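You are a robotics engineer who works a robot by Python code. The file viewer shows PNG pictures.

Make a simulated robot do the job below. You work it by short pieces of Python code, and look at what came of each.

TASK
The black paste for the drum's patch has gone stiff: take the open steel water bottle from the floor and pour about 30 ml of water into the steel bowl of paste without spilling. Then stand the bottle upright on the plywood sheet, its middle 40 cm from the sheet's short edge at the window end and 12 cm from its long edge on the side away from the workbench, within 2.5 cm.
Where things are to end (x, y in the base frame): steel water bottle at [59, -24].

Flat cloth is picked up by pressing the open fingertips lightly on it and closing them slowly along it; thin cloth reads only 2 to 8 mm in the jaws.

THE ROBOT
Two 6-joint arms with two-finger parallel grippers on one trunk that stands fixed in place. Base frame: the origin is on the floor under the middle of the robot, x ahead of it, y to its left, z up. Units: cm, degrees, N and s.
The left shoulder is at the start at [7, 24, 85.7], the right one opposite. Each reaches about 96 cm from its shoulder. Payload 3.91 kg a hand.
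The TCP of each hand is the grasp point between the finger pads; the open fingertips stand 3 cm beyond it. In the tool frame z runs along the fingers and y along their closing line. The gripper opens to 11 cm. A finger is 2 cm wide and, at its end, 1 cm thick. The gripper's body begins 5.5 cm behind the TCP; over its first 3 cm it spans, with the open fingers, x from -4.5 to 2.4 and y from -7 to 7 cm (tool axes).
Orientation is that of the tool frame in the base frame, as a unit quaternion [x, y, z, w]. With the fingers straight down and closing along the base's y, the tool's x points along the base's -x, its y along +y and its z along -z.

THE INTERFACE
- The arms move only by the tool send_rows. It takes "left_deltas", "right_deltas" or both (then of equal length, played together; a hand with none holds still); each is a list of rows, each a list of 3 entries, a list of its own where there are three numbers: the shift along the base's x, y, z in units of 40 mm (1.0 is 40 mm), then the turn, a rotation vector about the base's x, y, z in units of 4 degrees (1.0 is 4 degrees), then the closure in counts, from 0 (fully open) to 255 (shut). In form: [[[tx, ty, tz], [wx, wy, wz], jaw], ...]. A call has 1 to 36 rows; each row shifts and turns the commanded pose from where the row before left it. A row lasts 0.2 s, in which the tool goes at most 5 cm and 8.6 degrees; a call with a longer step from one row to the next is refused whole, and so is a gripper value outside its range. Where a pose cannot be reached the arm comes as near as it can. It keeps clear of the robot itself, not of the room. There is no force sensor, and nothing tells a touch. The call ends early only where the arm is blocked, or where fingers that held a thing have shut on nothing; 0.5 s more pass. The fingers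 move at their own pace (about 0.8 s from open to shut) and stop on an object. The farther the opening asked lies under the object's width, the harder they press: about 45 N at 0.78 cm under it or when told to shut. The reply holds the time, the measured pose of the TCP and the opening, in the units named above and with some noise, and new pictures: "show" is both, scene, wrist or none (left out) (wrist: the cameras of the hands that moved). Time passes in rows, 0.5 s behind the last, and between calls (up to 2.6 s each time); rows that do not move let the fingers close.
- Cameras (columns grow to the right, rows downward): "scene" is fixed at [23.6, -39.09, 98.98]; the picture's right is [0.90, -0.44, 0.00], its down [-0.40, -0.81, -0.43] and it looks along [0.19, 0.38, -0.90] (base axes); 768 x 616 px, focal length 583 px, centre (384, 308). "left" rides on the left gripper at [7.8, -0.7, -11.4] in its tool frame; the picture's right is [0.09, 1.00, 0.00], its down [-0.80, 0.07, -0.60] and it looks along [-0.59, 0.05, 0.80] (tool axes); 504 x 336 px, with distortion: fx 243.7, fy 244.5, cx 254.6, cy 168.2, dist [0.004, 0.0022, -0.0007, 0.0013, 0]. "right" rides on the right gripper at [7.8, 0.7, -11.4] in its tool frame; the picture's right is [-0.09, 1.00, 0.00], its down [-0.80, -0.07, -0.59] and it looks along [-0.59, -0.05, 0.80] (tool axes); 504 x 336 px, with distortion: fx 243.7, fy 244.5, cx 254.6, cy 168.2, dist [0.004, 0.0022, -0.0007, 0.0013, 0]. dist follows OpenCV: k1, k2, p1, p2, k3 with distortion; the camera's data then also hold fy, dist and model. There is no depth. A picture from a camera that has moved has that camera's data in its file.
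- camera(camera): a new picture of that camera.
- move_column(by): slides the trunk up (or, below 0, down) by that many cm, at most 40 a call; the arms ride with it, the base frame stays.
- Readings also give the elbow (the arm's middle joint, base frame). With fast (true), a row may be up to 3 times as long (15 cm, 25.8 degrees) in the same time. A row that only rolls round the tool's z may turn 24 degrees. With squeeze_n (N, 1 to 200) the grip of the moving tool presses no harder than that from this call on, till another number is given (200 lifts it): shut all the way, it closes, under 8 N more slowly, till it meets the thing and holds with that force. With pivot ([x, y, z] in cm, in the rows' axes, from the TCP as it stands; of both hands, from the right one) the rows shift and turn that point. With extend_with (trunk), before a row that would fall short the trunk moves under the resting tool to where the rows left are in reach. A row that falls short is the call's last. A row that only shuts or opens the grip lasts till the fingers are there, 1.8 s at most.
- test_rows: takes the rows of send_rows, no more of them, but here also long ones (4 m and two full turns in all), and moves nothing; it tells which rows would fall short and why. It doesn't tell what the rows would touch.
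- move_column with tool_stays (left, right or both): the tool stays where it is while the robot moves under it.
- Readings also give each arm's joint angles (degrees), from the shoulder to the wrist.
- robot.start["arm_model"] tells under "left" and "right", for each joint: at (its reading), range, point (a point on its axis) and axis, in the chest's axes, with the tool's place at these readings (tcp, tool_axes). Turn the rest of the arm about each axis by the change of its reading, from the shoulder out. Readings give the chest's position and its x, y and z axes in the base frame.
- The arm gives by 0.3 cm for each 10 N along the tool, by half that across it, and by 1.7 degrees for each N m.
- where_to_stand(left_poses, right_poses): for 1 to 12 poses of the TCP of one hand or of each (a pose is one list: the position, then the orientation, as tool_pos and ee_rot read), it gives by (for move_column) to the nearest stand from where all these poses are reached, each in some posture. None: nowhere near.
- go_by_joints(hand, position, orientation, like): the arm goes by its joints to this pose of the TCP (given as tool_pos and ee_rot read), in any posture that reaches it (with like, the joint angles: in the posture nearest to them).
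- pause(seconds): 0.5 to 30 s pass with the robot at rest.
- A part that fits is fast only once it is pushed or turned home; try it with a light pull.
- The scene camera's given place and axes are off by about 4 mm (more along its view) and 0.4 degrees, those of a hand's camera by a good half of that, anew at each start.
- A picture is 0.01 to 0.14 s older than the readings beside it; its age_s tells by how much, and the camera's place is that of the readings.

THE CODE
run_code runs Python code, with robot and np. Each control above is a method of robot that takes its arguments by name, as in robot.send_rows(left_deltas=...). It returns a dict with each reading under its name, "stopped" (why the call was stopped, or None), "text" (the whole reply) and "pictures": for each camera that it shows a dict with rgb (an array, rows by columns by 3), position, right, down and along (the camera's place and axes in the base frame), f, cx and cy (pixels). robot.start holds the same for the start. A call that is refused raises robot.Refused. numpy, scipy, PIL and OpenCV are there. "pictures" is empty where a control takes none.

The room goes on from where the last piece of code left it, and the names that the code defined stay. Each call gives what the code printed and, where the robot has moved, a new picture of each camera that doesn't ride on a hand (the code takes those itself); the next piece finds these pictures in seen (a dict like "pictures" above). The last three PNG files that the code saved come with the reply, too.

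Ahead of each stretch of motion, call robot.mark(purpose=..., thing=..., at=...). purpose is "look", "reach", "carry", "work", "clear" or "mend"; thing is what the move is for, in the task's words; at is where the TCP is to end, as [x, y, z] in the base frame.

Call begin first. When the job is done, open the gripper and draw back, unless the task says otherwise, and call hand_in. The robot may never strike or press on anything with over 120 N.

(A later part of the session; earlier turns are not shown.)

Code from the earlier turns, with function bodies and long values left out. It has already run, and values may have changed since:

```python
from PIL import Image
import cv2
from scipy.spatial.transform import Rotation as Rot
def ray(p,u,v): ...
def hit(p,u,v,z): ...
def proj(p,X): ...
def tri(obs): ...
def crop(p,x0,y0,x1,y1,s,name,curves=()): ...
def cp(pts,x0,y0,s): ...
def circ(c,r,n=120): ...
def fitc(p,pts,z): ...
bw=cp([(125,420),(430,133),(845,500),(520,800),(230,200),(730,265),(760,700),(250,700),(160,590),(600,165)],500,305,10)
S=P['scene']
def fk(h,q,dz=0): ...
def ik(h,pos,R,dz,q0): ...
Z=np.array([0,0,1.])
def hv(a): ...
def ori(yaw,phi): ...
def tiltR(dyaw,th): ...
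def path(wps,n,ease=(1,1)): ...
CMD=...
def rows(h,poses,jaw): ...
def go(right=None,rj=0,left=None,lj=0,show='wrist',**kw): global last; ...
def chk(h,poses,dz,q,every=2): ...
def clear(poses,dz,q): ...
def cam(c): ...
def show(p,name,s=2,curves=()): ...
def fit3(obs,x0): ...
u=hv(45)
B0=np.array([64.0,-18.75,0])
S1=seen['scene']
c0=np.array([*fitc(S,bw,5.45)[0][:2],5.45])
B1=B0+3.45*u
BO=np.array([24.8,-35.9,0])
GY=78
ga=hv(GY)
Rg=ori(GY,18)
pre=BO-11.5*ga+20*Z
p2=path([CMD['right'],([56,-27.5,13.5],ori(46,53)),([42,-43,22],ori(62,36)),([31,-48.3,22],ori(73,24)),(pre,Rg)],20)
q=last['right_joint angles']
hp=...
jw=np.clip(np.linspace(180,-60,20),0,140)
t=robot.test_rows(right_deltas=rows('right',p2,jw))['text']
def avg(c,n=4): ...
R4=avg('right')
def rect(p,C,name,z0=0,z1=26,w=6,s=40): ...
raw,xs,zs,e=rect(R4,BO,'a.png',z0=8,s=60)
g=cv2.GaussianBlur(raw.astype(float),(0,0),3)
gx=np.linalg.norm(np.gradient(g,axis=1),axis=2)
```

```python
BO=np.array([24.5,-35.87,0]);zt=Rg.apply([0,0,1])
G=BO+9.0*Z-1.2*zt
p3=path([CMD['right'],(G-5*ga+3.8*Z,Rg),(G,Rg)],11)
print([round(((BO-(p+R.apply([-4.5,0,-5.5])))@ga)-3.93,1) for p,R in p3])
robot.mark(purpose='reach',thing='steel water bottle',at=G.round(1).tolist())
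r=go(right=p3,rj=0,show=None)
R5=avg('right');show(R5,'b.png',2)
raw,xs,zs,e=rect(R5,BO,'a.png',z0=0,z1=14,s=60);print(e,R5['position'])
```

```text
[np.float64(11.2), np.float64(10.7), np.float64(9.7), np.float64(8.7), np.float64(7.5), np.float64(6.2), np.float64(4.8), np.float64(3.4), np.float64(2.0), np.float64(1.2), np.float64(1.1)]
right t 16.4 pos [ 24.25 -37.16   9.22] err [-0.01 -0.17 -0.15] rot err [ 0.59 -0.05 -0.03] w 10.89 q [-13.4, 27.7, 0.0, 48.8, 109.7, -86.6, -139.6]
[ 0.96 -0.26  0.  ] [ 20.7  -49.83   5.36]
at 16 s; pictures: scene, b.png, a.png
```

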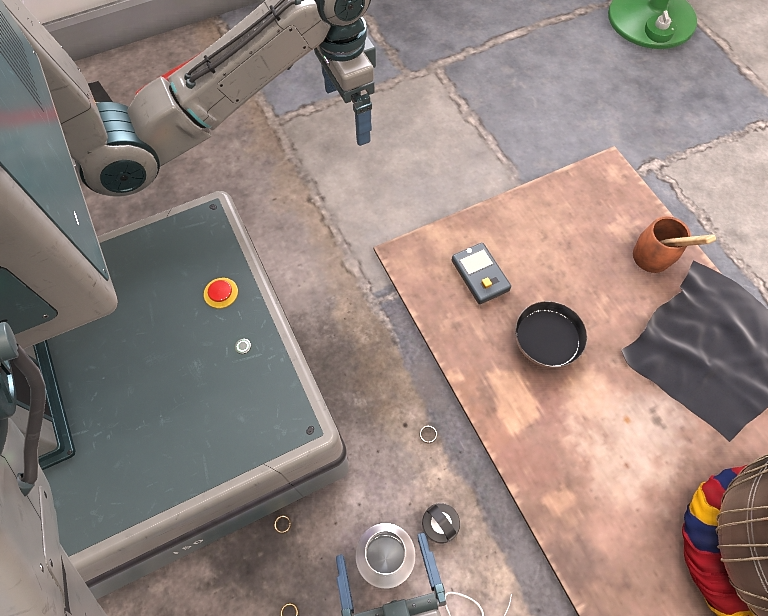

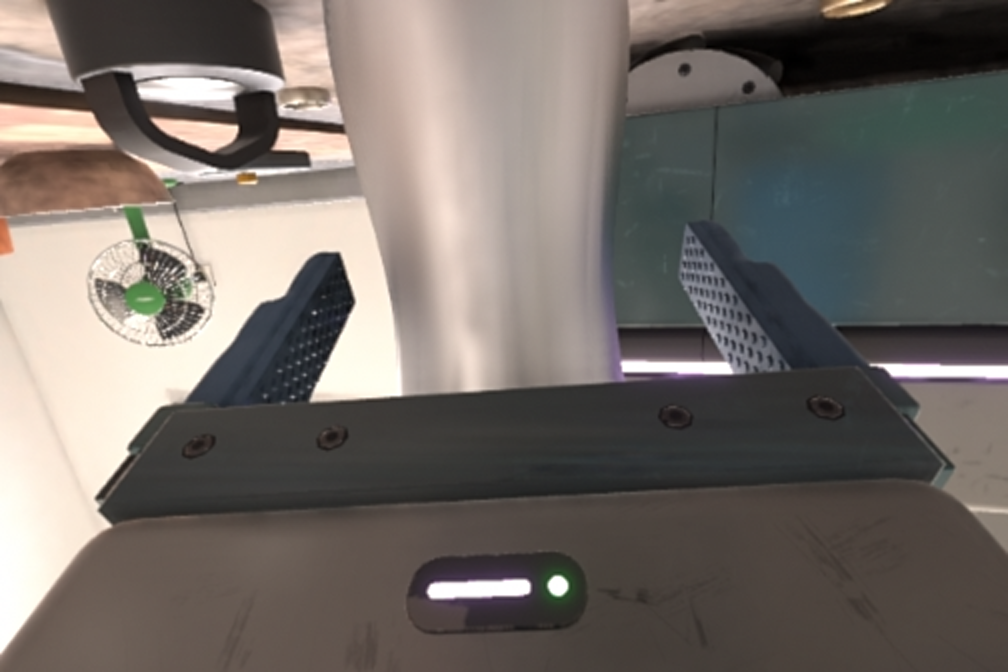

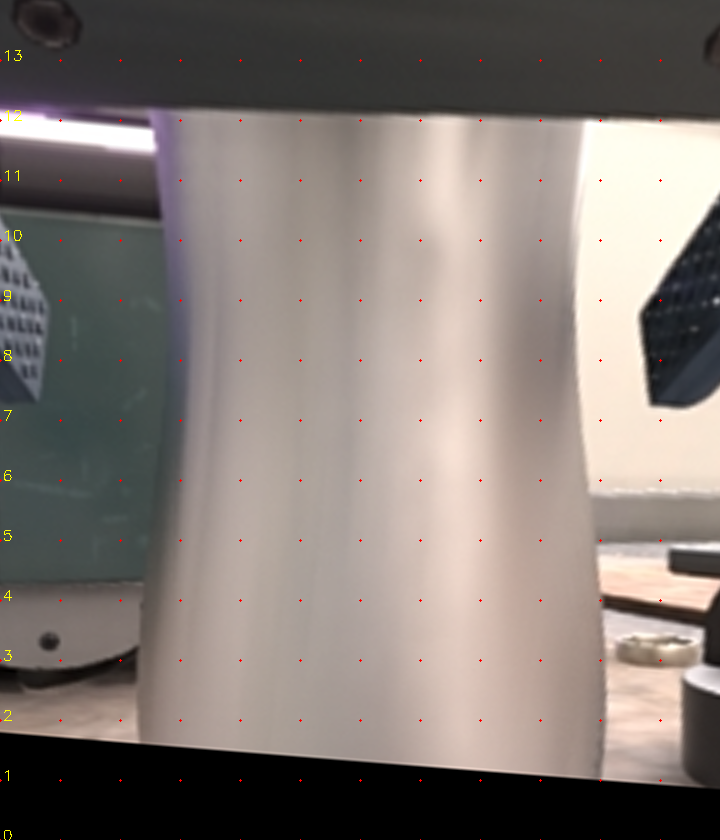

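```python
G2=G+0.13*e-0.3*Z+0.1*ga
r=go(right=path([CMD['right'],(G2,Rg)],3)+[(G2,Rg)]*4,rj=[40,75,95,110,140,255,255],show=None)
print(r['text'])
R6=avg('right');show(R6,'b.png',2)
raw,xs,zs,e=rect(R6,BO,'a.png',z0=0,z1=14,s=60)
S3=avg('scene');crop(S3,330,505,450,615,8,'c.png',[circ([25.14,-36.22,24],2.35)])
```

```text
right t 18.9 pos [ 24.42 -37.03   9.1 ] err [ 0.01 -0.11  0.03] rot err [-0.05  0.05 -0.21] w 6.66 q [-13.2, 27.5, 0.0, 48.7, 109.3, -86.2, -139.6]
time: 18.9
left_tool_pos: [47.38, 23.96, 31.86]
left_ee_rot: [0.001, 1.0, 0.001, -0.001]
left_gripper_width: 11.0
left_joint angles: [6.6, 0.0, 0.0, 107.4, -0.1, -114.0, 0.0]
left_elbow: [13.64, 23.97, 38.31]
right_tool_pos: [24.42, -37.03, 9.1]
right_ee_rot: [-0.508, 0.63, 0.369, 0.457]
right_gripper_width: 6.66
right_joint angles: [-13.2, 27.5, 0.0, 48.7, 109.3, -86.2, -139.6]
right_elbow: [0.64, -43.08, 42.78]
right joints allow a turn about the tool's z of: [310.0, -30.0]
trunk travel left (down, up): [-28.2, 65.8]
chest position: [0.0, -0.03, 78.66]
chest axes: [[1.0, 0.0, -0.0013], [0.0, 1.0, 0.0008], [0.0013, -0.0008, 1.0]]
at 19 s; pictures: scene, b.png, a.png, c.png
```

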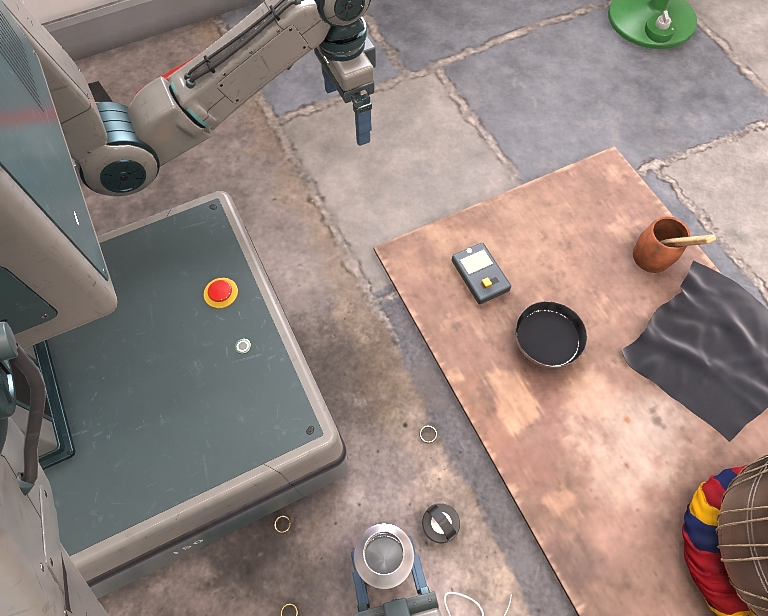

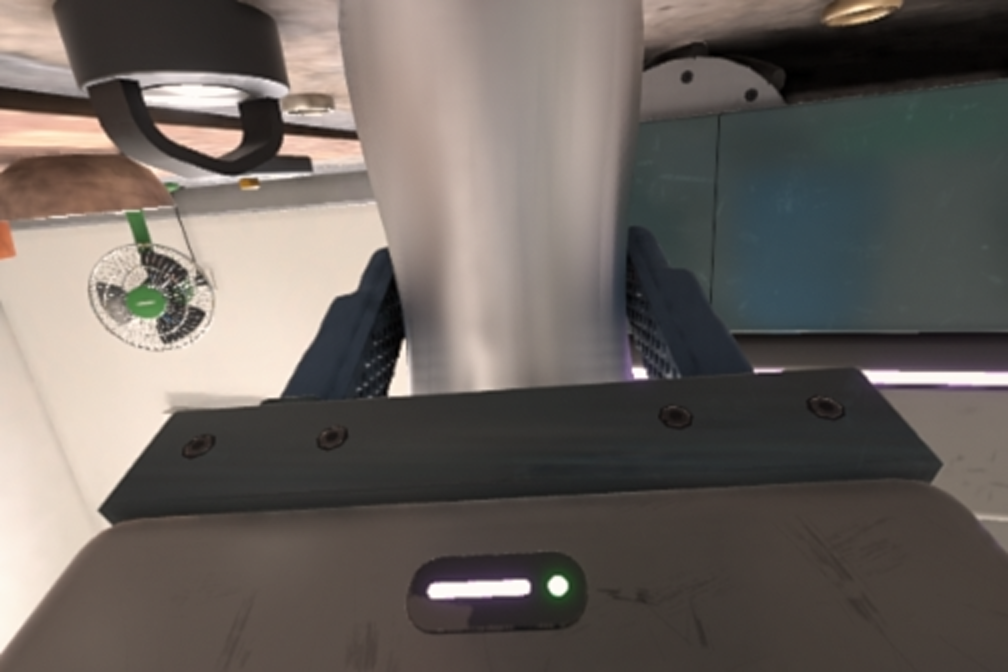

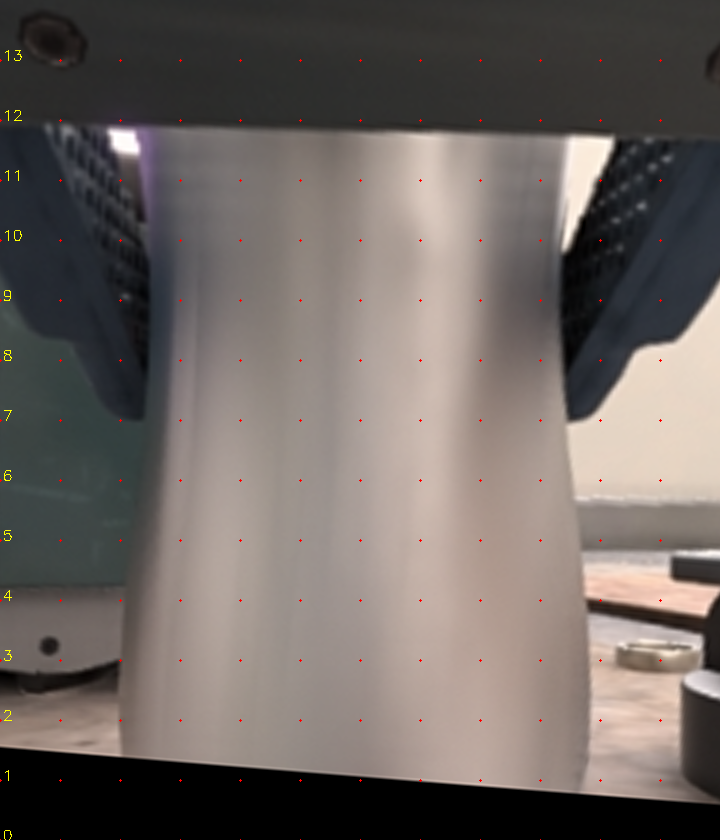

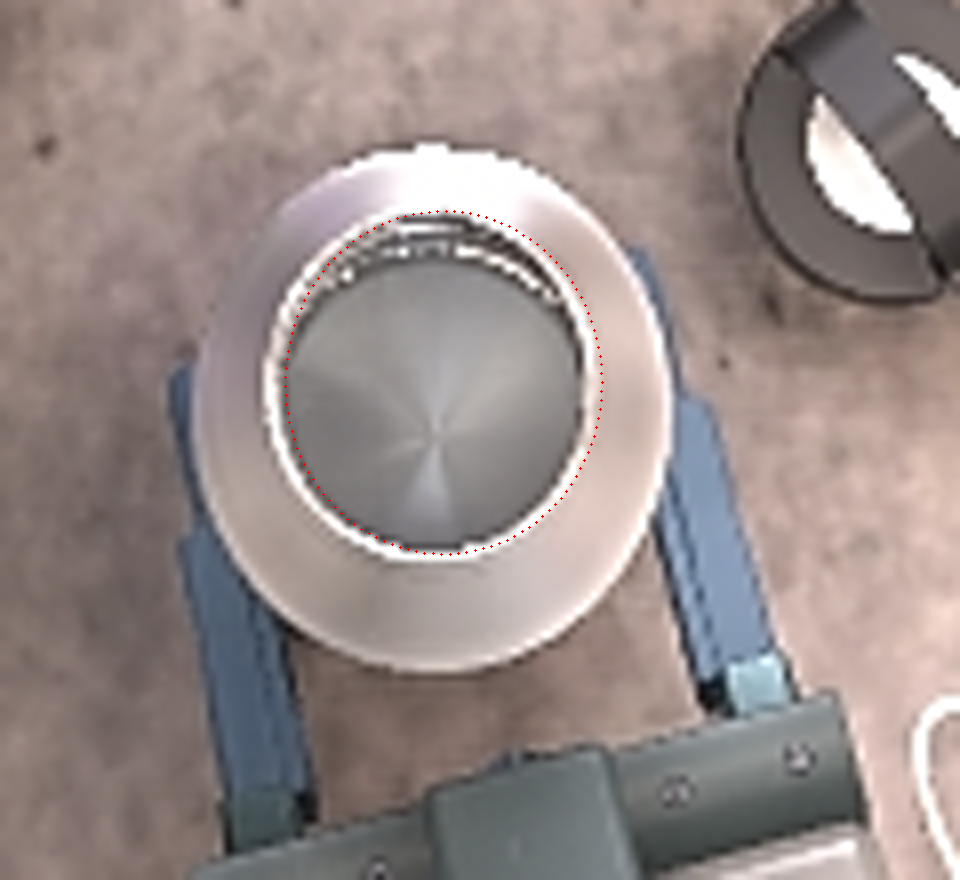

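```python
pz=np.array([0.15,1,2.3,4,5,7,8.5,10,11.6,13,14,15.3,17,18,19,20,21,24])
pr=np.array([3.5,3.72,3.8,3.72,3.62,3.39,3.33,3.38,3.55,3.75,3.87,3.93,3.83,3.62,3.28,2.82,2.44,2.44])-0.12
zz=np.linspace(.15,24,2000);rr=np.interp(zz,pz,pr)
def Vcap(th,head=0):
    t=np.radians(th);lev=24*np.cos(t)-pr[-1]*np.sin(t)+head
    x=np.clip((zz*np.cos(t)-lev)/np.sin(t)/rr,-1,1)
    return np.sum(rr**2*(np.arccos(x)-x*np.sqrt(1-x*x)))*(zz[1]-zz[0])
for h in (8,9,10): print('level',h,np.sum(np.pi*rr[zz<h]**2)*(zz[1]-zz[0]))
for th in (70,74,76,78,79,80,81,82,83,84,85,86,88): print(th,round(Vcap(th)),round(Vcap(th,.2)))
# bottle in the hand
Gm=np.array(last['right_tool_pos']);Rm=Rot.from_quat(last['right_ee_rot'])
bb=Gm+1.25*ga;bb[2]=0
b_t=Rm.inv().apply(bb-Gm);ax_t=Rm.inv().apply(Z);print(b_t,ax_t)
DY=97;AY=47;d=hv(DY)
def pourpose(lip,th):
    R=tiltR(DY,th)*ori(AY,18)
    lip_t=b_t+24*ax_t+2.4*ori(AY,18).inv().apply(d)
    return (np.array(lip)-R.apply(lip_t),R)
L0=B1-1.0*d
wp=[CMD['right'],(G2+[0.8,-.3,6],Rg),(G2+[10,-1,10],ori(71,18)),([48,-36.5,19],ori(56,18)),pourpose(L0-9*d+[-5,0,28.5],20),pourpose(L0-3*d+22*Z,48),pourpose(L0-0.7*d+14*Z,70)]
p4=path(wp,36)
q=chk('right',p4,-7,last['right_joint angles'],3)
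q=chk('right',[pourpose(L0+z*Z,t) for z,t in ((10,78),(8.7,82),(8.3,86))],-7,q,1)
print([(p+R.apply(b_t)).round(0).tolist() for p,R in p4[::2]])
RL=ori(-72,44);PL=B1+4*Z-16*RL.apply(Z)
pl_=path([CMD['left'],((CMD['left'][0]+PL)/2+[1,1,3],ori(-36,66)),(PL,RL)],18)
chk('left',pl_,-7,last['left_joint angles'],3)
print(robot.test_rows(left_deltas=rows('left',pl_,0))['text'],robot.test_rows(right_deltas=rows('right',p4,255))['text'])
print(np.array([[np.linalg.norm(x[0])*4,np.linalg.norm(x[1])*4] for x in rows('right',p4,255)]).T)
print(np.array([[np.linalg.norm(x[0])*4,np.linalg.norm(x[1])*4] for x in rows('left',pl_,255)]).T)
```

```text
level 8 302.2527400215022
level 9 334.8816227930284
level 10 368.0003100326558
70 636 652
74 574 595
76 526 552
78 467 495
79 435 463
80 402 431
81 368 397
82 334 363
83 300 329
84 266 295
85 233 261
86 201 228
88 140 165
[ 8.26 -0.    4.01] [-0.95  0.   -0.31]
0 [ 24.41 -36.93   9.15] [ -13.   27.    0.   48.  109.  -87. -140.] 0.0 elb [  1. -43.  43.] wr [ 21. -55.  15.]
3 [ 24.39 -37.    11.17] [ -16.   29.    0.   55.  111.  -85. -136.] 0.0 elb [ -1. -44.  44.] wr [ 21. -55.  17.]
6 [ 25.71 -37.3   15.78] [ -21.   33.    0.   67.  115.  -82. -129.] 0.0 elb [ -3. -46.  46.] wr [ 22. -55.  22.]
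9 [ 32.8  -37.89  18.82] [ -17.   34.    0.   70.  117.  -77. -121.] 0.0 elb [ -1. -47.  46.] wr [ 27. -55.  25.]
12 [ 41.34 -37.49  19.57] [  -9.   31.    0.   66.  116.  -71. -114.] 0.0 elb [  4. -45.  44.] wr [ 33. -54.  25.]
15 [ 49.63 -36.25  18.71] [  -1.   27.    0.   61.  111.  -63. -111.] 0.0 elb [  9. -42.  42.] wr [ 39. -51.  25.]
18 [ 58.28 -35.01  16.7 ] [  10.   21.    0.   53.   99.  -53. -112.] 0.0 elb [ 15. -39.  41.] wr [ 46. -47.  25.]
21 [ 64.53 -34.14  15.22] [  17.   17.    0.   47.   85.  -44. -115.] 0.0 elb [ 20. -36.  42.] wr [ 52. -44.  25.]
24 [ 67.14 -33.68  14.77] [  19.   14.    0.   48.   68.  -36. -112.] 0.0 elb [ 22. -34.  42.] wr [ 54. -40.  27.]
27 [ 67.72 -33.4   13.91] [  18.   12.    0.   50.   48.  -30. -106.] 0.0 elb [ 22. -32.  41.] wr [ 54. -37.  27.]
30 [ 67.66 -33.2   12.66] [  18.    9.    0.   50.   32.  -24. -101.] 0.0 elb [ 21. -31.  41.] wr [ 54. -35.  26.]
33 [ 67.57 -33.11  11.99] [ 18.   8.   0.  49.  23. -21. -97.] 0.0 elb [ 21. -30.  41.] wr [ 54. -33.  25.]
35 [ 67.56 -33.1   11.91] [ 18.   8.   0.  49.  22. -21. -96.] 0.0 elb [ 21. -30.  41.] wr [ 54. -33.  25.]
0 [ 67.49 -32.55  10.04] [ 19.   6.   0.  43.   1. -14. -83.] 0.0 elb [ 22. -28.  41.] wr [ 53. -31.  23.]
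1 [ 67.48 -32.51   9.8 ] [ 20.   5.   0.  42. -14. -13. -72.] 0.0 elb [ 23. -28.  41.] wr [ 53. -30.  22.]
2 [ 67.47 -32.39  10.46] [ 19.   4.   0.  44. -27. -14. -63.] 0.0 elb [ 22. -27.  41.] wr [ 53. -29.  22.]
[[25.0, -36.0, 0.0], [25.0, -36.0, 1.0], [25.0, -36.0, 3.0], [26.0, -36.0, 7.0], [30.0, -37.0, 9.0], [36.0, -37.0, 10.0], [42.0, -36.0, 10.0], [47.0, -36.0, 10.0], [53.0, -35.0, 9.0], [59.0, -36.0, 8.0], [64.0, -37.0, 7.0], [67.0, -38.0, 7.0], [69.0, -39.0, 7.0], [69.0, -40.0, 8.0], [70.0, -40.0, 8.0], [70.0, -41.0, 8.0], [70.0, -41.0, 8.0], [70.0, -41.0, 8.0]]
0 [47.4  23.93 31.85] [   6.   -0.    0.  107.   -0. -114.   -1.] 0.0 elb [14. 24. 38.] wr [47. 24. 51.]
3 [49.63 20.75 30.91] [   6.   -4.    0.  105.   -3. -106.  -10.] 0.0 elb [14. 21. 38.] wr [48. 21. 50.]
6 [53.56 14.78 28.73] [  6. -11.   0. 100.  -3. -91. -26.] 0.0 elb [13. 16. 39.] wr [49. 17. 47.]
9 [57.18  8.2  25.2 ] [  8. -13.   0.  89.   5. -77. -42.] 0.0 elb [15. 15. 39.] wr [51. 14. 42.]
12 [60.35  1.04 20.13] [ 14. -14.   0.  69.  20. -65. -62.] 0.0 elb [19. 14. 41.] wr [54. 11. 35.]
15 [62.56 -4.54 15.77] [ 25. -13.   0.  44.  35. -55. -83.] 0.0 elb [26. 14. 43.] wr [58.  8. 29.]
17 [62.88 -5.36 15.11] [ 27. -13.   0.  39.  38. -53. -88.] 0.0 elb [27. 14. 44.] wr [59.  8. 28.]
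left hand would fall short: row 10, 11, 12, 13, 14, 15, 16, 17 (row 10: the arm would meet the robot's body; short by 2.4 cm and 5.0 degrees; another posture of the arm reaches the last pose; with extend_with the robot looks for a place from which the rows are in reach) every row is in reach
[[0.08 0.32 0.66 1.04 1.39 1.65 1.85 2.19 2.66 3.01 3.03 2.84 2.73 2.72 2.79 2.93 3.05 3.03 2.89 2.6  2.19 1.69 1.24 0.87 0.58 0.39 0.35 0.41 0.44 0.44 0.39
  0.31 0.23 0.14 0.07 0.01]
 [0.   0.   0.02 0.06 0.08 0.02 0.4  1.06 1.78 2.43 2.89 3.15 3.23 3.15 3.03 3.11 3.48 3.93 4.34 4.64 4.79 4.83 4.86 4.89 4.91 4.9  4.76 4.46 4.05 3.53 2.93
  2.28 1.63 1.01 0.48 0.1 ]]
[[0.16 0.7  1.35 1.95 2.37 2.53 2.58 2.66 2.76 2.89 3.01 3.12 3.2  3.08 2.57 1.78 0.9  0.2 ]
 [0.42 1.82 3.54 5.11 6.16 6.48 6.45 6.39 6.35 6.35 6.39 6.45 6.48 6.12 5.04 3.46 1.75 0.38]]
at 19 s; pictures: scene
```

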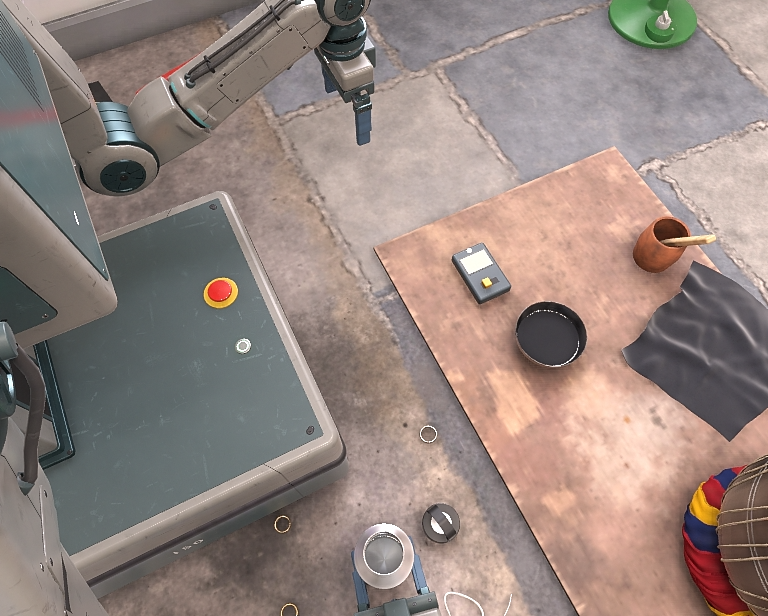

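```python
for yaw,phi,dist in [(-72,44,16),(-78,45,17),(-80,45,18),(-80,44,20)]:
    RL=ori(yaw,phi);PL=B1+4*Z-dist*RL.apply(Z)
    pl_=path([CMD['left'],((CMD['left'][0]+PL)/2+[3.5,2,1],ori(yaw/2,66)),(PL,RL)],18)
    print(yaw,phi,dist,PL,robot.test_rows(left_deltas=rows('left',pl_,0))['text'])
    chk('left',pl_,-7,last['left_joint angles'],12)
DY=96;AY=57;d=hv(DY);L0=B1-0.7*d
wp=[CMD['right'],(G2+[0.8,-.3,6],Rg),(G2+[10,-1,10],ori(74,18)),([48,-36.5,19],ori(64,18)),pourpose(L0-10*d+[-5,0,28.5],20),pourpose(L0-3.5*d+22*Z,48),pourpose(L0-0.5*d+12.5*Z,72)]
p4=path(wp,34)
q=chk('right',p4,-7,last['right_joint angles'],4)
q=chk('right',[pourpose(L0+z*Z,t) for z,t in ((10,78),(8.7,82),(8.3,86))],-7,q,1)
print(robot.test_rows(right_deltas=rows('right',p4,255))['text'])
```

```text
-72 44 16 [62.88 -5.36 15.11] left hand would fall short: row 14, 15, 16, 17 (row 14: the arm would meet the robot's body; short by 2.9 cm and 6.0 degrees; another posture of the arm reaches the last pose; with extend_with the robot looks for a place from which the rows are in reach)
0 [47.44 23.95 31.82] [   6.   -0.    0.  107.   -0. -114.   -1.] 0.0 elb [14. 24. 38.] wr [47. 24. 51.]
12 [61.74  1.6  19.01] [ 17. -12.   0.  65.  21. -62. -63.] 0.0 elb [21. 15. 41.] wr [56. 11. 34.]
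17 [62.88 -5.36 15.11] [ 27. -13.   0.  39.  38. -53. -88.] 0.0 elb [27. 14. 44.] wr [59.  8. 28.]
-78 45 17 [63.94 -4.55 16.02] every row is in reach
0 [47.44 23.95 31.83] [   6.   -0.    0.  107.   -0. -114.   -1.] 0.0 elb [14. 24. 38.] wr [47. 24. 51.]
12 [62.57  2.29 19.75] [ 19. -11.   0.  63.  23. -66. -66.] 0.0 elb [22. 16. 41.] wr [58. 12. 35.]
17 [63.94 -4.55 16.02] [ 31. -12.   0.  34.  39. -58. -92.] 0.0 elb [30. 15. 46.] wr [61.  9. 29.]
-80 45 18 [64.23 -3.78 16.73] every row is in reach
0 [47.44 23.95 31.83] [   6.   -0.    0.  107.   -0. -114.   -1.] 0.0 elb [14. 24. 38.] wr [47. 24. 51.]
12 [62.81  2.9  20.32] [ 20. -11.   0.  63.  24. -68. -68.] 0.0 elb [23. 17. 41.] wr [58. 13. 36.]
17 [64.23 -3.78 16.73] [ 32. -12.   0.  35.  39. -60. -93.] 0.0 elb [30. 16. 46.] wr [62.  9. 30.]
-80 44 20 [63.94 -2.14 17.89] every row is in reach
0 [47.44 23.96 31.84] [   6.   -0.    0.  107.   -0. -114.   -1.] 0.0 elb [14. 24. 38.] wr [47. 24. 51.]
12 [62.6   4.17 21.23] [ 19.  -9.   0.  66.  26. -70. -68.] 0.0 elb [22. 17. 41.] wr [58. 15. 36.]
17 [63.94 -2.14 17.89] [ 29. -11.   0.  41.  40. -64. -92.] 0.0 elb [29. 17. 45.] wr [62. 11. 31.]
0 [ 24.41 -36.93   9.16] [ -13.   27.    0.   48.  109.  -87. -140.] 0.0 elb [  1. -43.  43.] wr [ 21. -55.  15.]
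4 [ 24.55 -37.08  13.07] [ -19.   30.    0.   60.  112.  -84. -133.] 0.0 elb [ -2. -45.  45.] wr [ 21. -55.  19.]
8 [ 31.58 -37.85  18.58] [ -17.   34.    0.   69.  115.  -80. -122.] 0.0 elb [ -1. -47.  46.] wr [ 27. -55.  25.]
12 [ 43.71 -37.08  19.5 ] [  -3.   30.    0.   62.  112.  -76. -114.] 0.0 elb [  7. -44.  43.] wr [ 37. -54.  25.]
16 [ 56.06 -35.78  17.26] [  12.   23.    0.   49.   99.  -67. -114.] 0.0 elb [ 17. -40.  42.] wr [ 47. -50.  25.]
20 [ 65.16 -34.88  15.21] [  23.   18.    0.   40.   78.  -53. -116.] 0.0 elb [ 24. -37.  44.] wr [ 55. -46.  27.]
24 [ 67.53 -33.78  14.47] [  22.   14.    0.   47.   50.  -43. -107.] 0.0 elb [ 24. -34.  43.] wr [ 57. -40.  29.]
28 [ 67.53 -32.99  12.21] [ 21.   9.   0.  48.  25. -35. -98.] 0.0 elb [ 23. -31.  42.] wr [ 56. -35.  27.]
32 [ 67.4  -32.72  11.12] [ 21.   7.   0.  47.  14. -31. -93.] 0.0 elb [ 23. -29.  41.] wr [ 56. -33.  26.]
33 [ 67.39 -32.71  11.1 ] [ 21.   7.   0.  47.  14. -31. -93.] 0.0 elb [ 23. -29.  41.] wr [ 56. -33.  26.]
0 [ 67.35 -32.28  10.2 ] [ 21.   6.   0.  45.   1. -28. -87.] 0.0 elb [ 24. -28.  41.] wr [ 56. -31.  25.]
1 [ 67.34 -32.23   9.96] [ 21.   5.   0.  44.  -8. -27. -81.] 0.0 elb [ 24. -27.  41.] wr [ 56. -30.  25.]
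2 [ 67.33 -32.1   10.62] [ 21.   4.   0.  46. -16. -28. -77.] 0.0 elb [ 23. -27.  41.] wr [ 56. -28.  25.]
every row is in reach
at 19 s; pictures: scene
```

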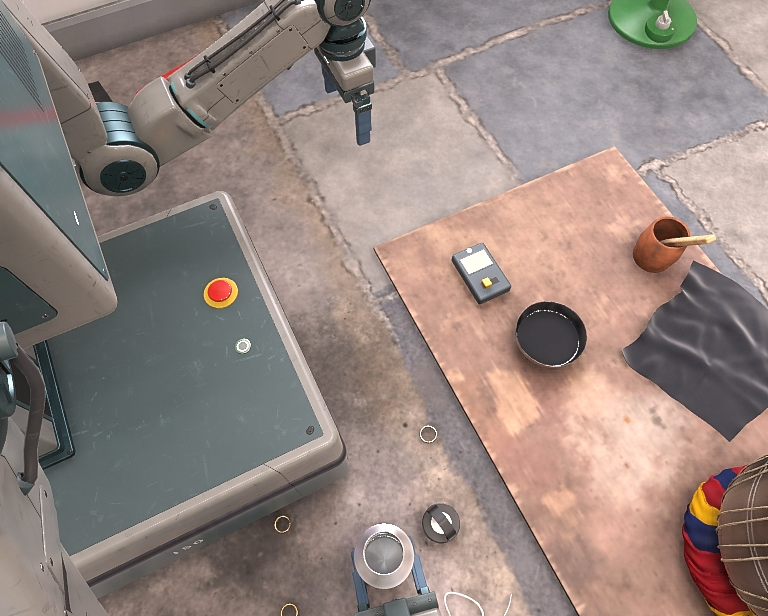

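```python
RL=ori(-78,45);PL=B1+4*Z-17*RL.apply(Z)
pl_=path([CMD['left'],((CMD['left'][0]+PL)/2+[3.5,2,1],ori(-39,66)),(PL,RL)],18)
robot.mark(purpose='look',thing='steel bowl of paste',at=PL.round(1).tolist())
r=go(left=pl_,lj=0,show=None);print(r['right_gripper_width'],r['right_tool_pos'],r['chest position'])
L1=avg('left');show(L1,'a.png',2,[circ(B1+5.45*Z,6.05)])
crop(L1,190,20,320,110,8,'b.png')
```

```text
left t 23.7 pos [64.15 -4.56 16.1 ] err [ 0.21 -0.01  0.08] rot err [-0.17  0.19 -0.05] w 11.0 q [31.3, -12.4, 0.0, 34.8, 38.8, -58.2, -91.4]
6.66 [24.42, -37.04, 9.1] [0.05, -0.07, 78.66]
at 24 s; pictures: scene, a.png, b.png
```

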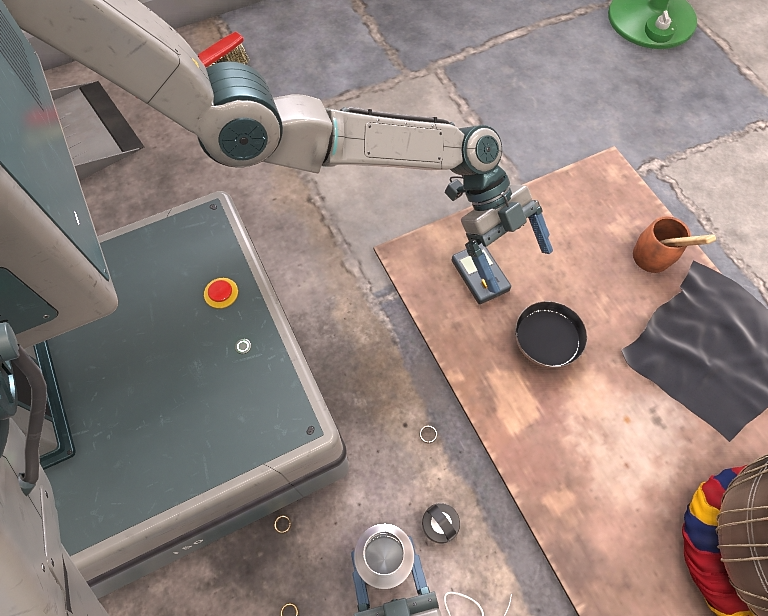

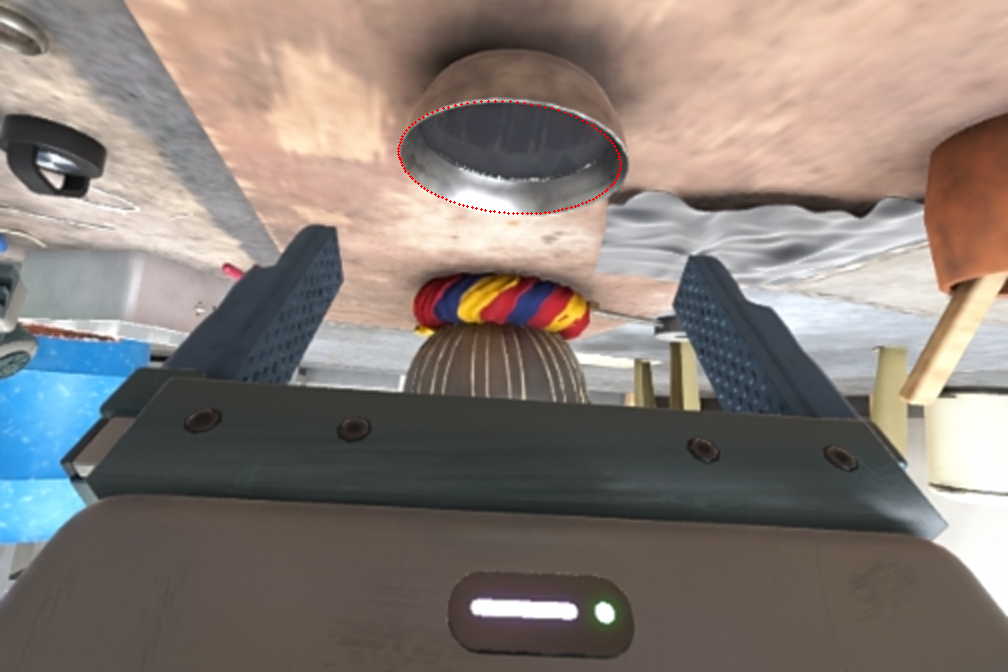

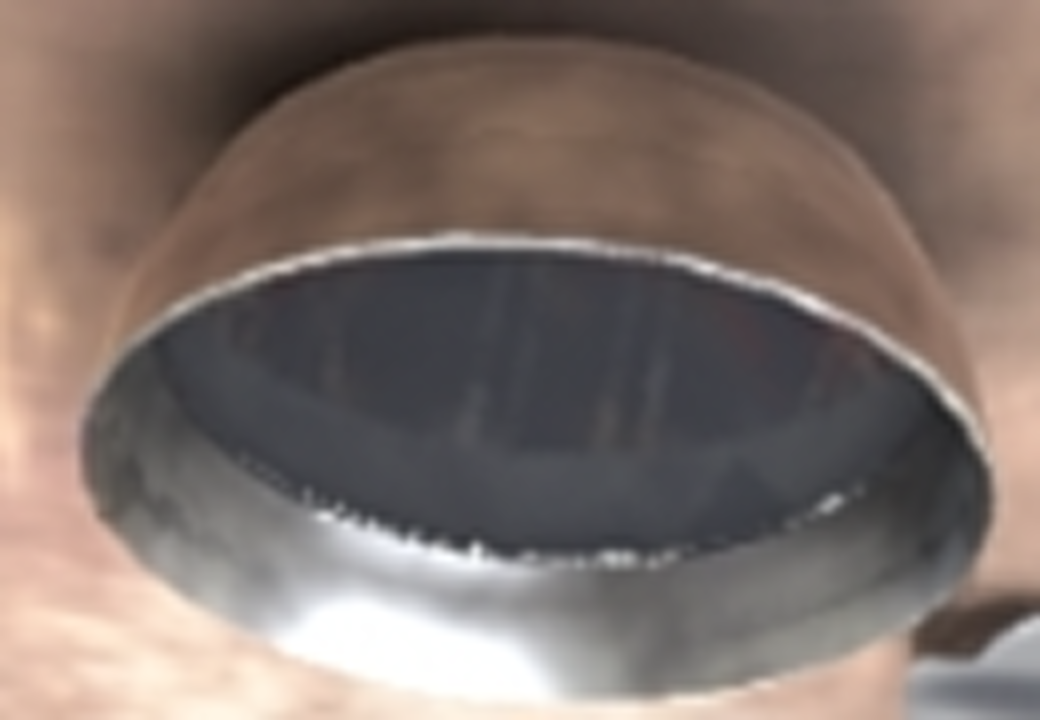

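```python
B1=B1+[0.1,-0.05,0];L0=B1-0.7*d
wp=[CMD['right'],(G2+[0.8,-.3,6],Rg),(G2+[10,-1,10.5],ori(74,18)),([48,-36.5,19],ori(64,18)),pourpose(L0-10*d+[-5,0,28.5],20),pourpose(L0-3.5*d+22*Z,48),pourpose(L0-0.5*d+12.5*Z,72)]
p4=path(wp,36)
print([(p+R.apply(b_t)).round(1).tolist() for p,R in p4[3:12]])
robot.mark(purpose='carry',thing='steel water bottle',at=p4[-1][0].round(1).tolist())
r=go(right=p4,rj=255,show=None)
def bstate(r):
    p=np.array(r['right_tool_pos']);R=Rot.from_quat(r['right_ee_rot']);a=R.apply(ax_t);b=p+R.apply(b_t)
    return b,a,np.degrees(np.arccos(a[2]))
def ring(b,a,h,rad,n=60):
    e1=np.cross(a,[1,0,0]);e1/=np.linalg.norm(e1);e2=np.cross(a,e1);t=np.linspace(0,2*np.pi,n,endpoint=False)[:,None]
    return b+h*a+rad*(np.cos(t)*e1+np.sin(t)*e2)
b,a,th=bstate(r);print(b,a,th,r['left_tool_pos'],r['chest position'])
L2=avg('left');R7=avg('right');S4=avg('scene')
crop(L2,170,10,340,200,5,'a.png',[ring(b,a,24,2.4)]);show(R7,'b.png')
crop(S4,480,280,680,500,4,'c.png',[ring(b,a,24,2.4),ring(b,a,2.3,3.8),ring(b,a,15.3,3.93)])
```

```text
[[24.7, -35.8, 2.1], [24.8, -35.8, 3.5], [25.1, -35.9, 5.1], [26.0, -36.1, 6.8], [27.8, -36.3, 8.3], [30.3, -36.6, 9.4], [33.2, -36.7, 10.2], [36.2, -36.7, 10.7], [39.1, -36.4, 10.9]]
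right t 31.2 pos [ 67.35 -32.78  11.12] err [-0.14 -0.02  0.02] rot err [0.28 0.27 0.09] w 6.66 q [20.9, 7.6, 0.0, 47.5, 14.3, -32.1, -93.6]
[ 69.01 -40.98   7.33] [-0.1   0.94  0.31] 71.66726908485974 [63.93, -4.5, 16.05] [0.41, -0.03, 78.48]
at 31 s; pictures: scene, a.png, b.png, c.png
```

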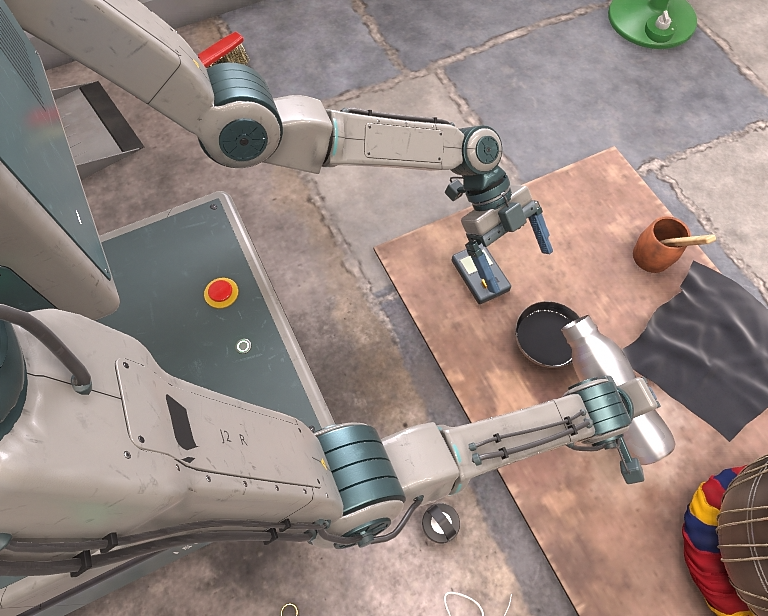

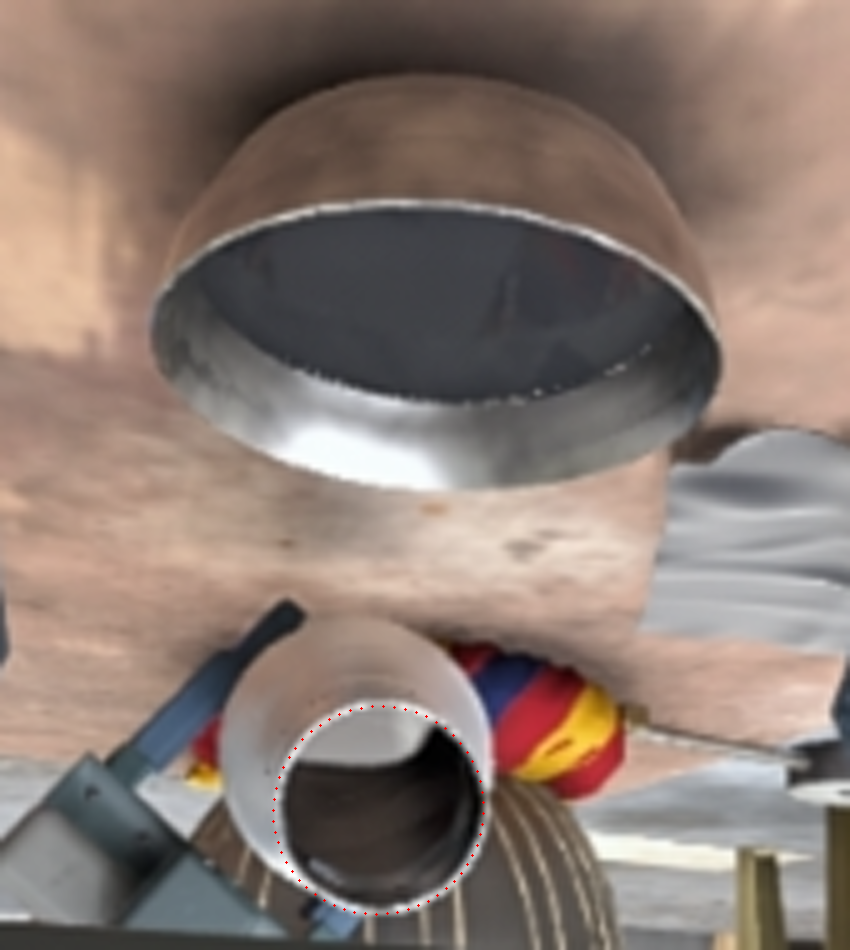

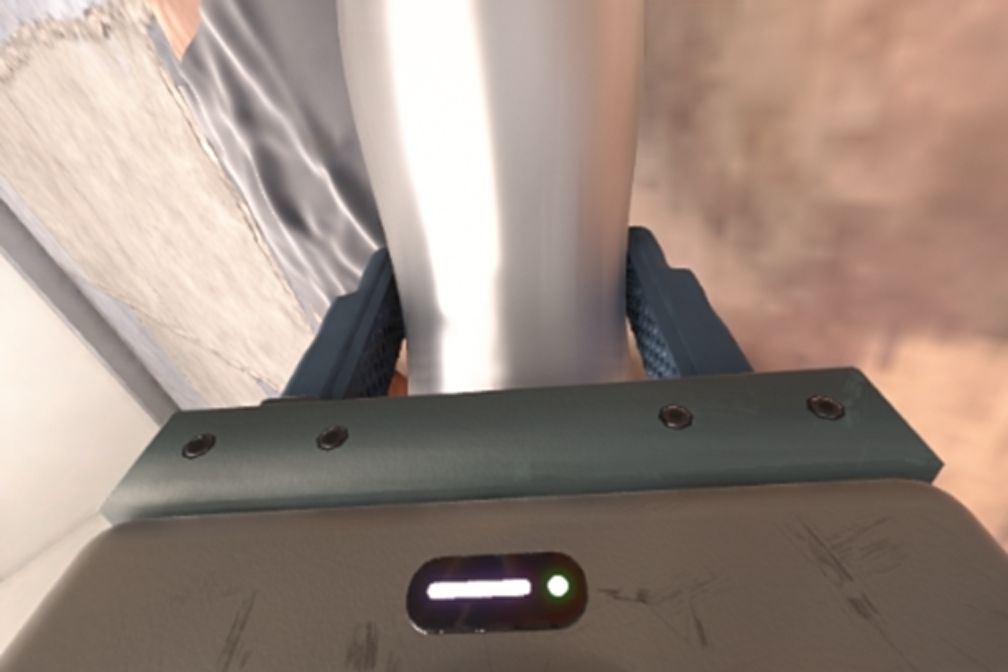

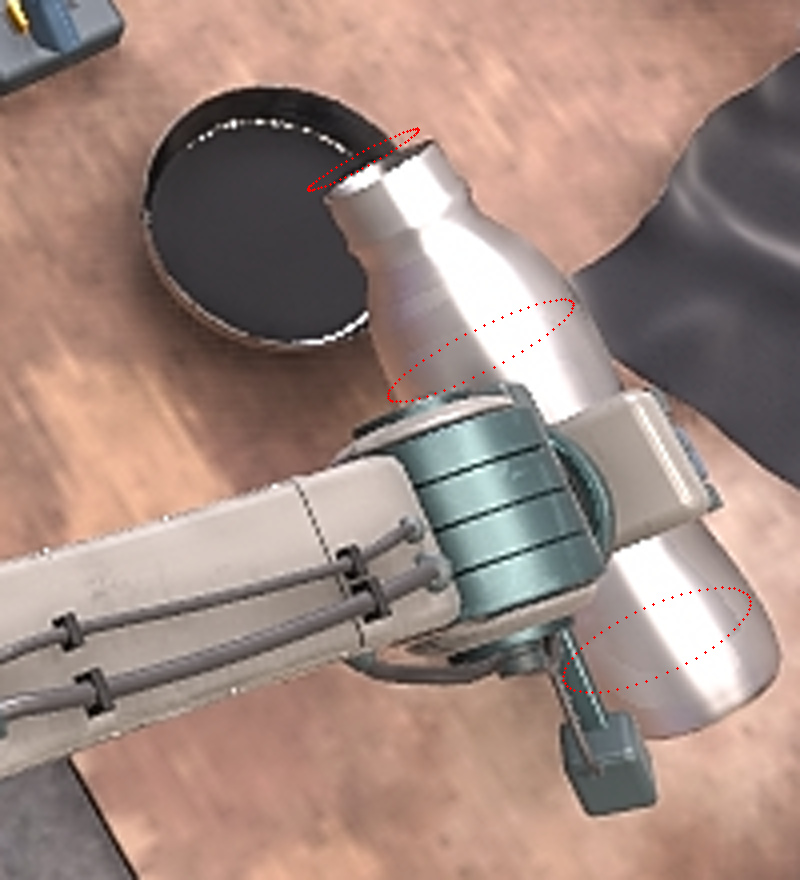

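```python
from scipy.ndimage import map_coordinates,gaussian_filter1d
def Vlev(th,lev):
    t=np.radians(th);x=np.clip((zz*np.cos(t)-lev)/np.sin(t)/rr,-1,1)
    return np.sum(rr**2*(np.arccos(x)-x*np.sqrt(1-x*x)))*(zz[1]-zz[0])
uv=cp([(365,770)],170,10,5)[0];dr=ray(L2,*uv);o=L2['position']
X=o+dr*((b+0.2*a-o)@a)/(dr@a);print('far edge',X,'above bottom centre',X[2]-b[2],'V',Vlev(th,X[2]-b[2]))
# rim and paste line in L1
lr=cp([(83,440),(150,330),(280,268),(480,240),(680,262),(850,322),(960,410),(992,500),(930,600),(780,675),(600,700),(200,605),(110,520)],190,20,8)
lp=cp([(158,350),(185,410),(250,470),(330,517),(440,555),(540,567),(640,567),(760,542),(850,500),(915,430)],190,20,8)
for z in (5.2,5.45,5.7): print(z,fitc(L1,lr,z))
for z in (3,3.2,3.4,3.6): print(z,fitc(L1,lp,z))
BC=np.array([*fitc(L1,lr,5.45)[0][:2],0]);BR=fitc(L1,lr,5.45)[0][2]
def wall(z): return 5.42+0.36*(z-3.4)-0.03*(z-3.4)**2
az0=np.arctan2(*(BC-L1['position'])[1::-1]);AZ=az0+np.radians(np.arange(-64,64.1,1));ZS=np.arange(2.4,6.2,.02)
WP=np.stack([BC[0]+wall(ZS)[:,None]*np.cos(AZ),BC[1]+wall(ZS)[:,None]*np.sin(AZ),ZS[:,None]+0*AZ],2)
WUV=proj(L1,WP.reshape(-1,3)).reshape(len(ZS),len(AZ),2)
def gray(p): return p['rgb'].astype(np.float32).mean(2)
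NR=proj(L1,BC+5.45*Z+BR*np.array([hv(x) for x in np.degrees(az0)+180+np.arange(-55,56,2)]))
def reg(p):
    g=gray(p);g=cv2.GaussianBlur(g,(0,0),.7)-cv2.GaussianBlur(g,(0,0),1.6)
    dx,dy=np.meshgrid(np.arange(-3,3.01,.1),np.arange(-3,3.01,.04))
    s=map_coordinates(g,[NR[:,1]+dy[...,None],NR[:,0]+dx[...,None]],order=3).mean(-1)
    i=np.unravel_index(s.argmax(),s.shape);return np.array([dx[i],dy[i]])
def level(p):
    sh=reg(p);W=map_coordinates(gray(p),[WUV[...,1]+sh[1],WUV[...,0]+sh[0]],order=3)
    out=[]
    for k in range(8):
        f=np.median(W[:,k*16:k*16+16],1);g=np.gradient(gaussian_filter1d(np.log(f),3));m=(ZS>2.9)&(ZS<4.3)
        out.append(ZS[m][g[m].argmax()])
    f=np.median(W[:,75:110],1);g=np.gradient(gaussian_filter1d(f,3));m=(ZS>5.1)&(ZS<5.9)
    return np.array(out),ZS[m][g[m].argmax()],sh,W
Ws=[]
for p in (L1,L2,cam('left'),cam('left'),cam('left')):
    o_,rim,sh,W=level(p);print(o_,o_.mean().round(3),round(rim,2),sh);Ws.append(W[::-1])
Image.fromarray(np.clip(np.hstack(Ws),0,255).astype(np.uint8)).resize((1290,570)).save('a.png')
crop(L2,215,135,280,200,14,'b.png',[ring(b,a,24,2.4),ring(b,a,.2,3.4),ring(b,a,8.5,3.2)])
```

```text
far edge [ 71.07 -41.44  10.01] above bottom centre 2.6820513849803103 V 325.33774094951394
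5.2 (array([ 66.79, -16.72,   6.29]), np.float64(0.076))
5.45 (array([ 66.67, -16.26,   6.17]), np.float64(0.075))
5.7 (array([ 66.56, -15.79,   6.06]), np.float64(0.073))
3 (array([ 66.88, -17.05,   5.54]), np.float64(0.074))
3.2 (array([ 66.8 , -16.73,   5.47]), np.float64(0.073))
3.4 (array([ 66.72, -16.4 ,   5.4 ]), np.float64(0.073))
3.6 (array([ 66.64, -16.07,   5.33]), np.float64(0.072))
[3.5  3.4  3.32 3.34 3.26 3.3  3.42 3.26] 3.35 5.52 [ 0.5  -0.12]
[3.46 3.4  3.34 3.34 3.34 3.26 3.4  3.26] 3.35 5.54 [0.6  0.32]
[3.46 3.4  3.34 3.34 3.34 3.26 3.4  3.26] 3.35 5.54 [0.6  0.32]
[3.46 3.4  3.34 3.34 3.34 3.26 3.4  3.26] 3.35 5.54 [0.6  0.32]
[3.46 3.4  3.34 3.34 3.34 3.26 3.4  3.26] 3.35 5.54 [0.6  0.32]
at 31 s; pictures: a.png, b.png
```

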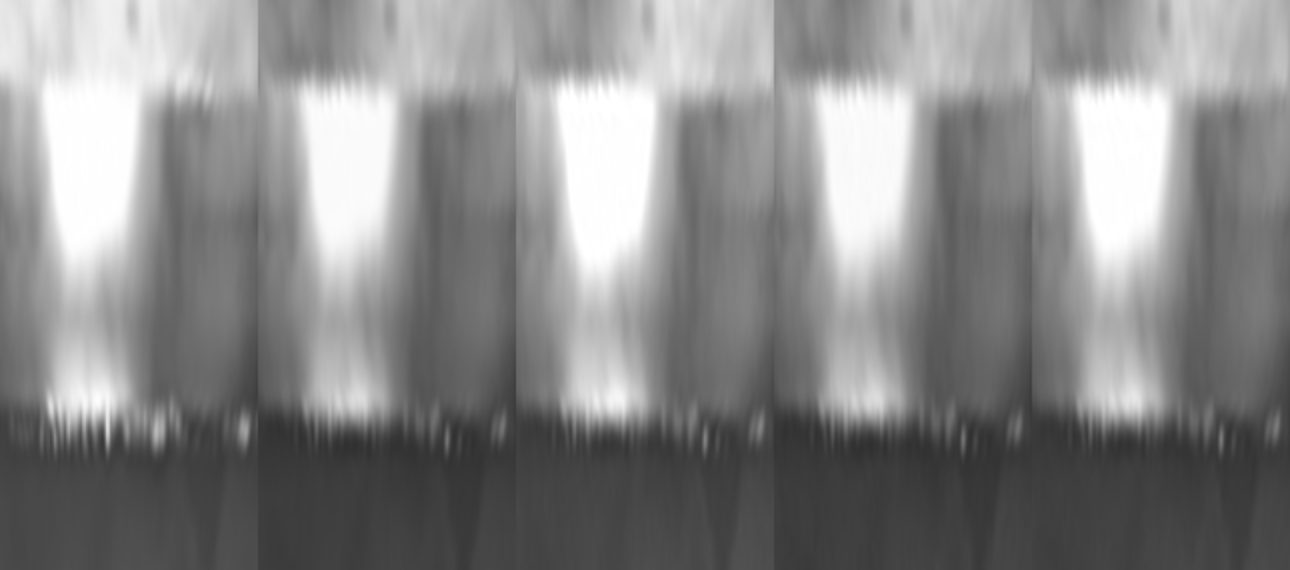

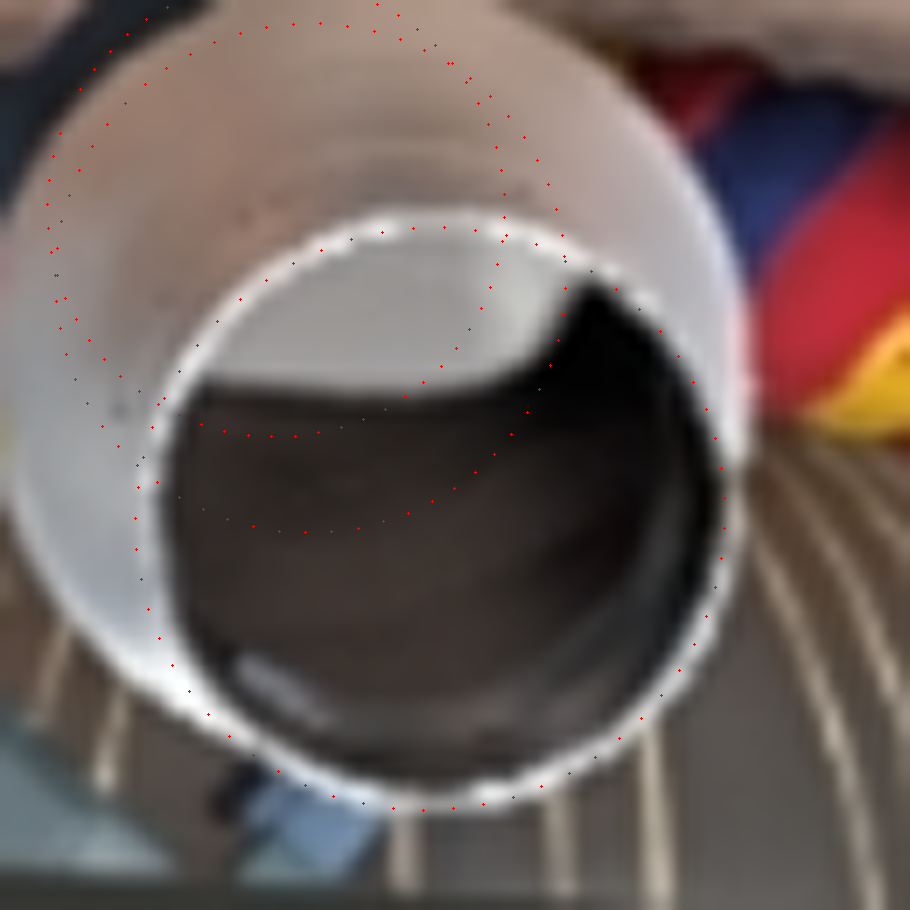

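```python
base=level(L2)[0]
L0=B1-0.3*d;LZ=8.6
TH=80.5
robot.mark(purpose='work',thing='steel water bottle',at=pourpose(L0+LZ*Z,83)[0].round(1).tolist())
r=go(right=path([CMD['right'],pourpose(L0+LZ*Z,TH)],12),rj=255,show=None)
def state(r,name=None):
    b,a,th=bstate(r);p=cam('left');o_,rim,sh,W=level(p);dz=o_-base
    print('t',r['time'],'tilt',round(th,2),'dz',dz,'ml',round(np.median(dz)*94,1),'rim',round(rim,2),sh)
    if name:
        im=cv2.resize(p['rgb'][35:170,190:325],None,fx=7,fy=7,interpolation=cv2.INTER_CUBIC)[::-1,::-1];Image.fromarray(im).save(name)
    return p,th,dz
L3,th,dz=state(r,'a.png')
```

```text
right t 34.0 pos [ 67.43 -31.92   9.39] err [ 0.03 -0.01 -0.07] rot err [ 0.21 -0.13  0.3 ] w 6.66 q [21.6, 4.8, 0.0, 43.5, -4.5, -26.9, -83.4]
t 34.0 tilt 80.28 dz [-0.02 -0.02  0.    0.    0.02  0.02  0.   -0.02] ml 0.0 rim 5.54 [0.6  0.32]
at 34 s; pictures: scene, a.png
```

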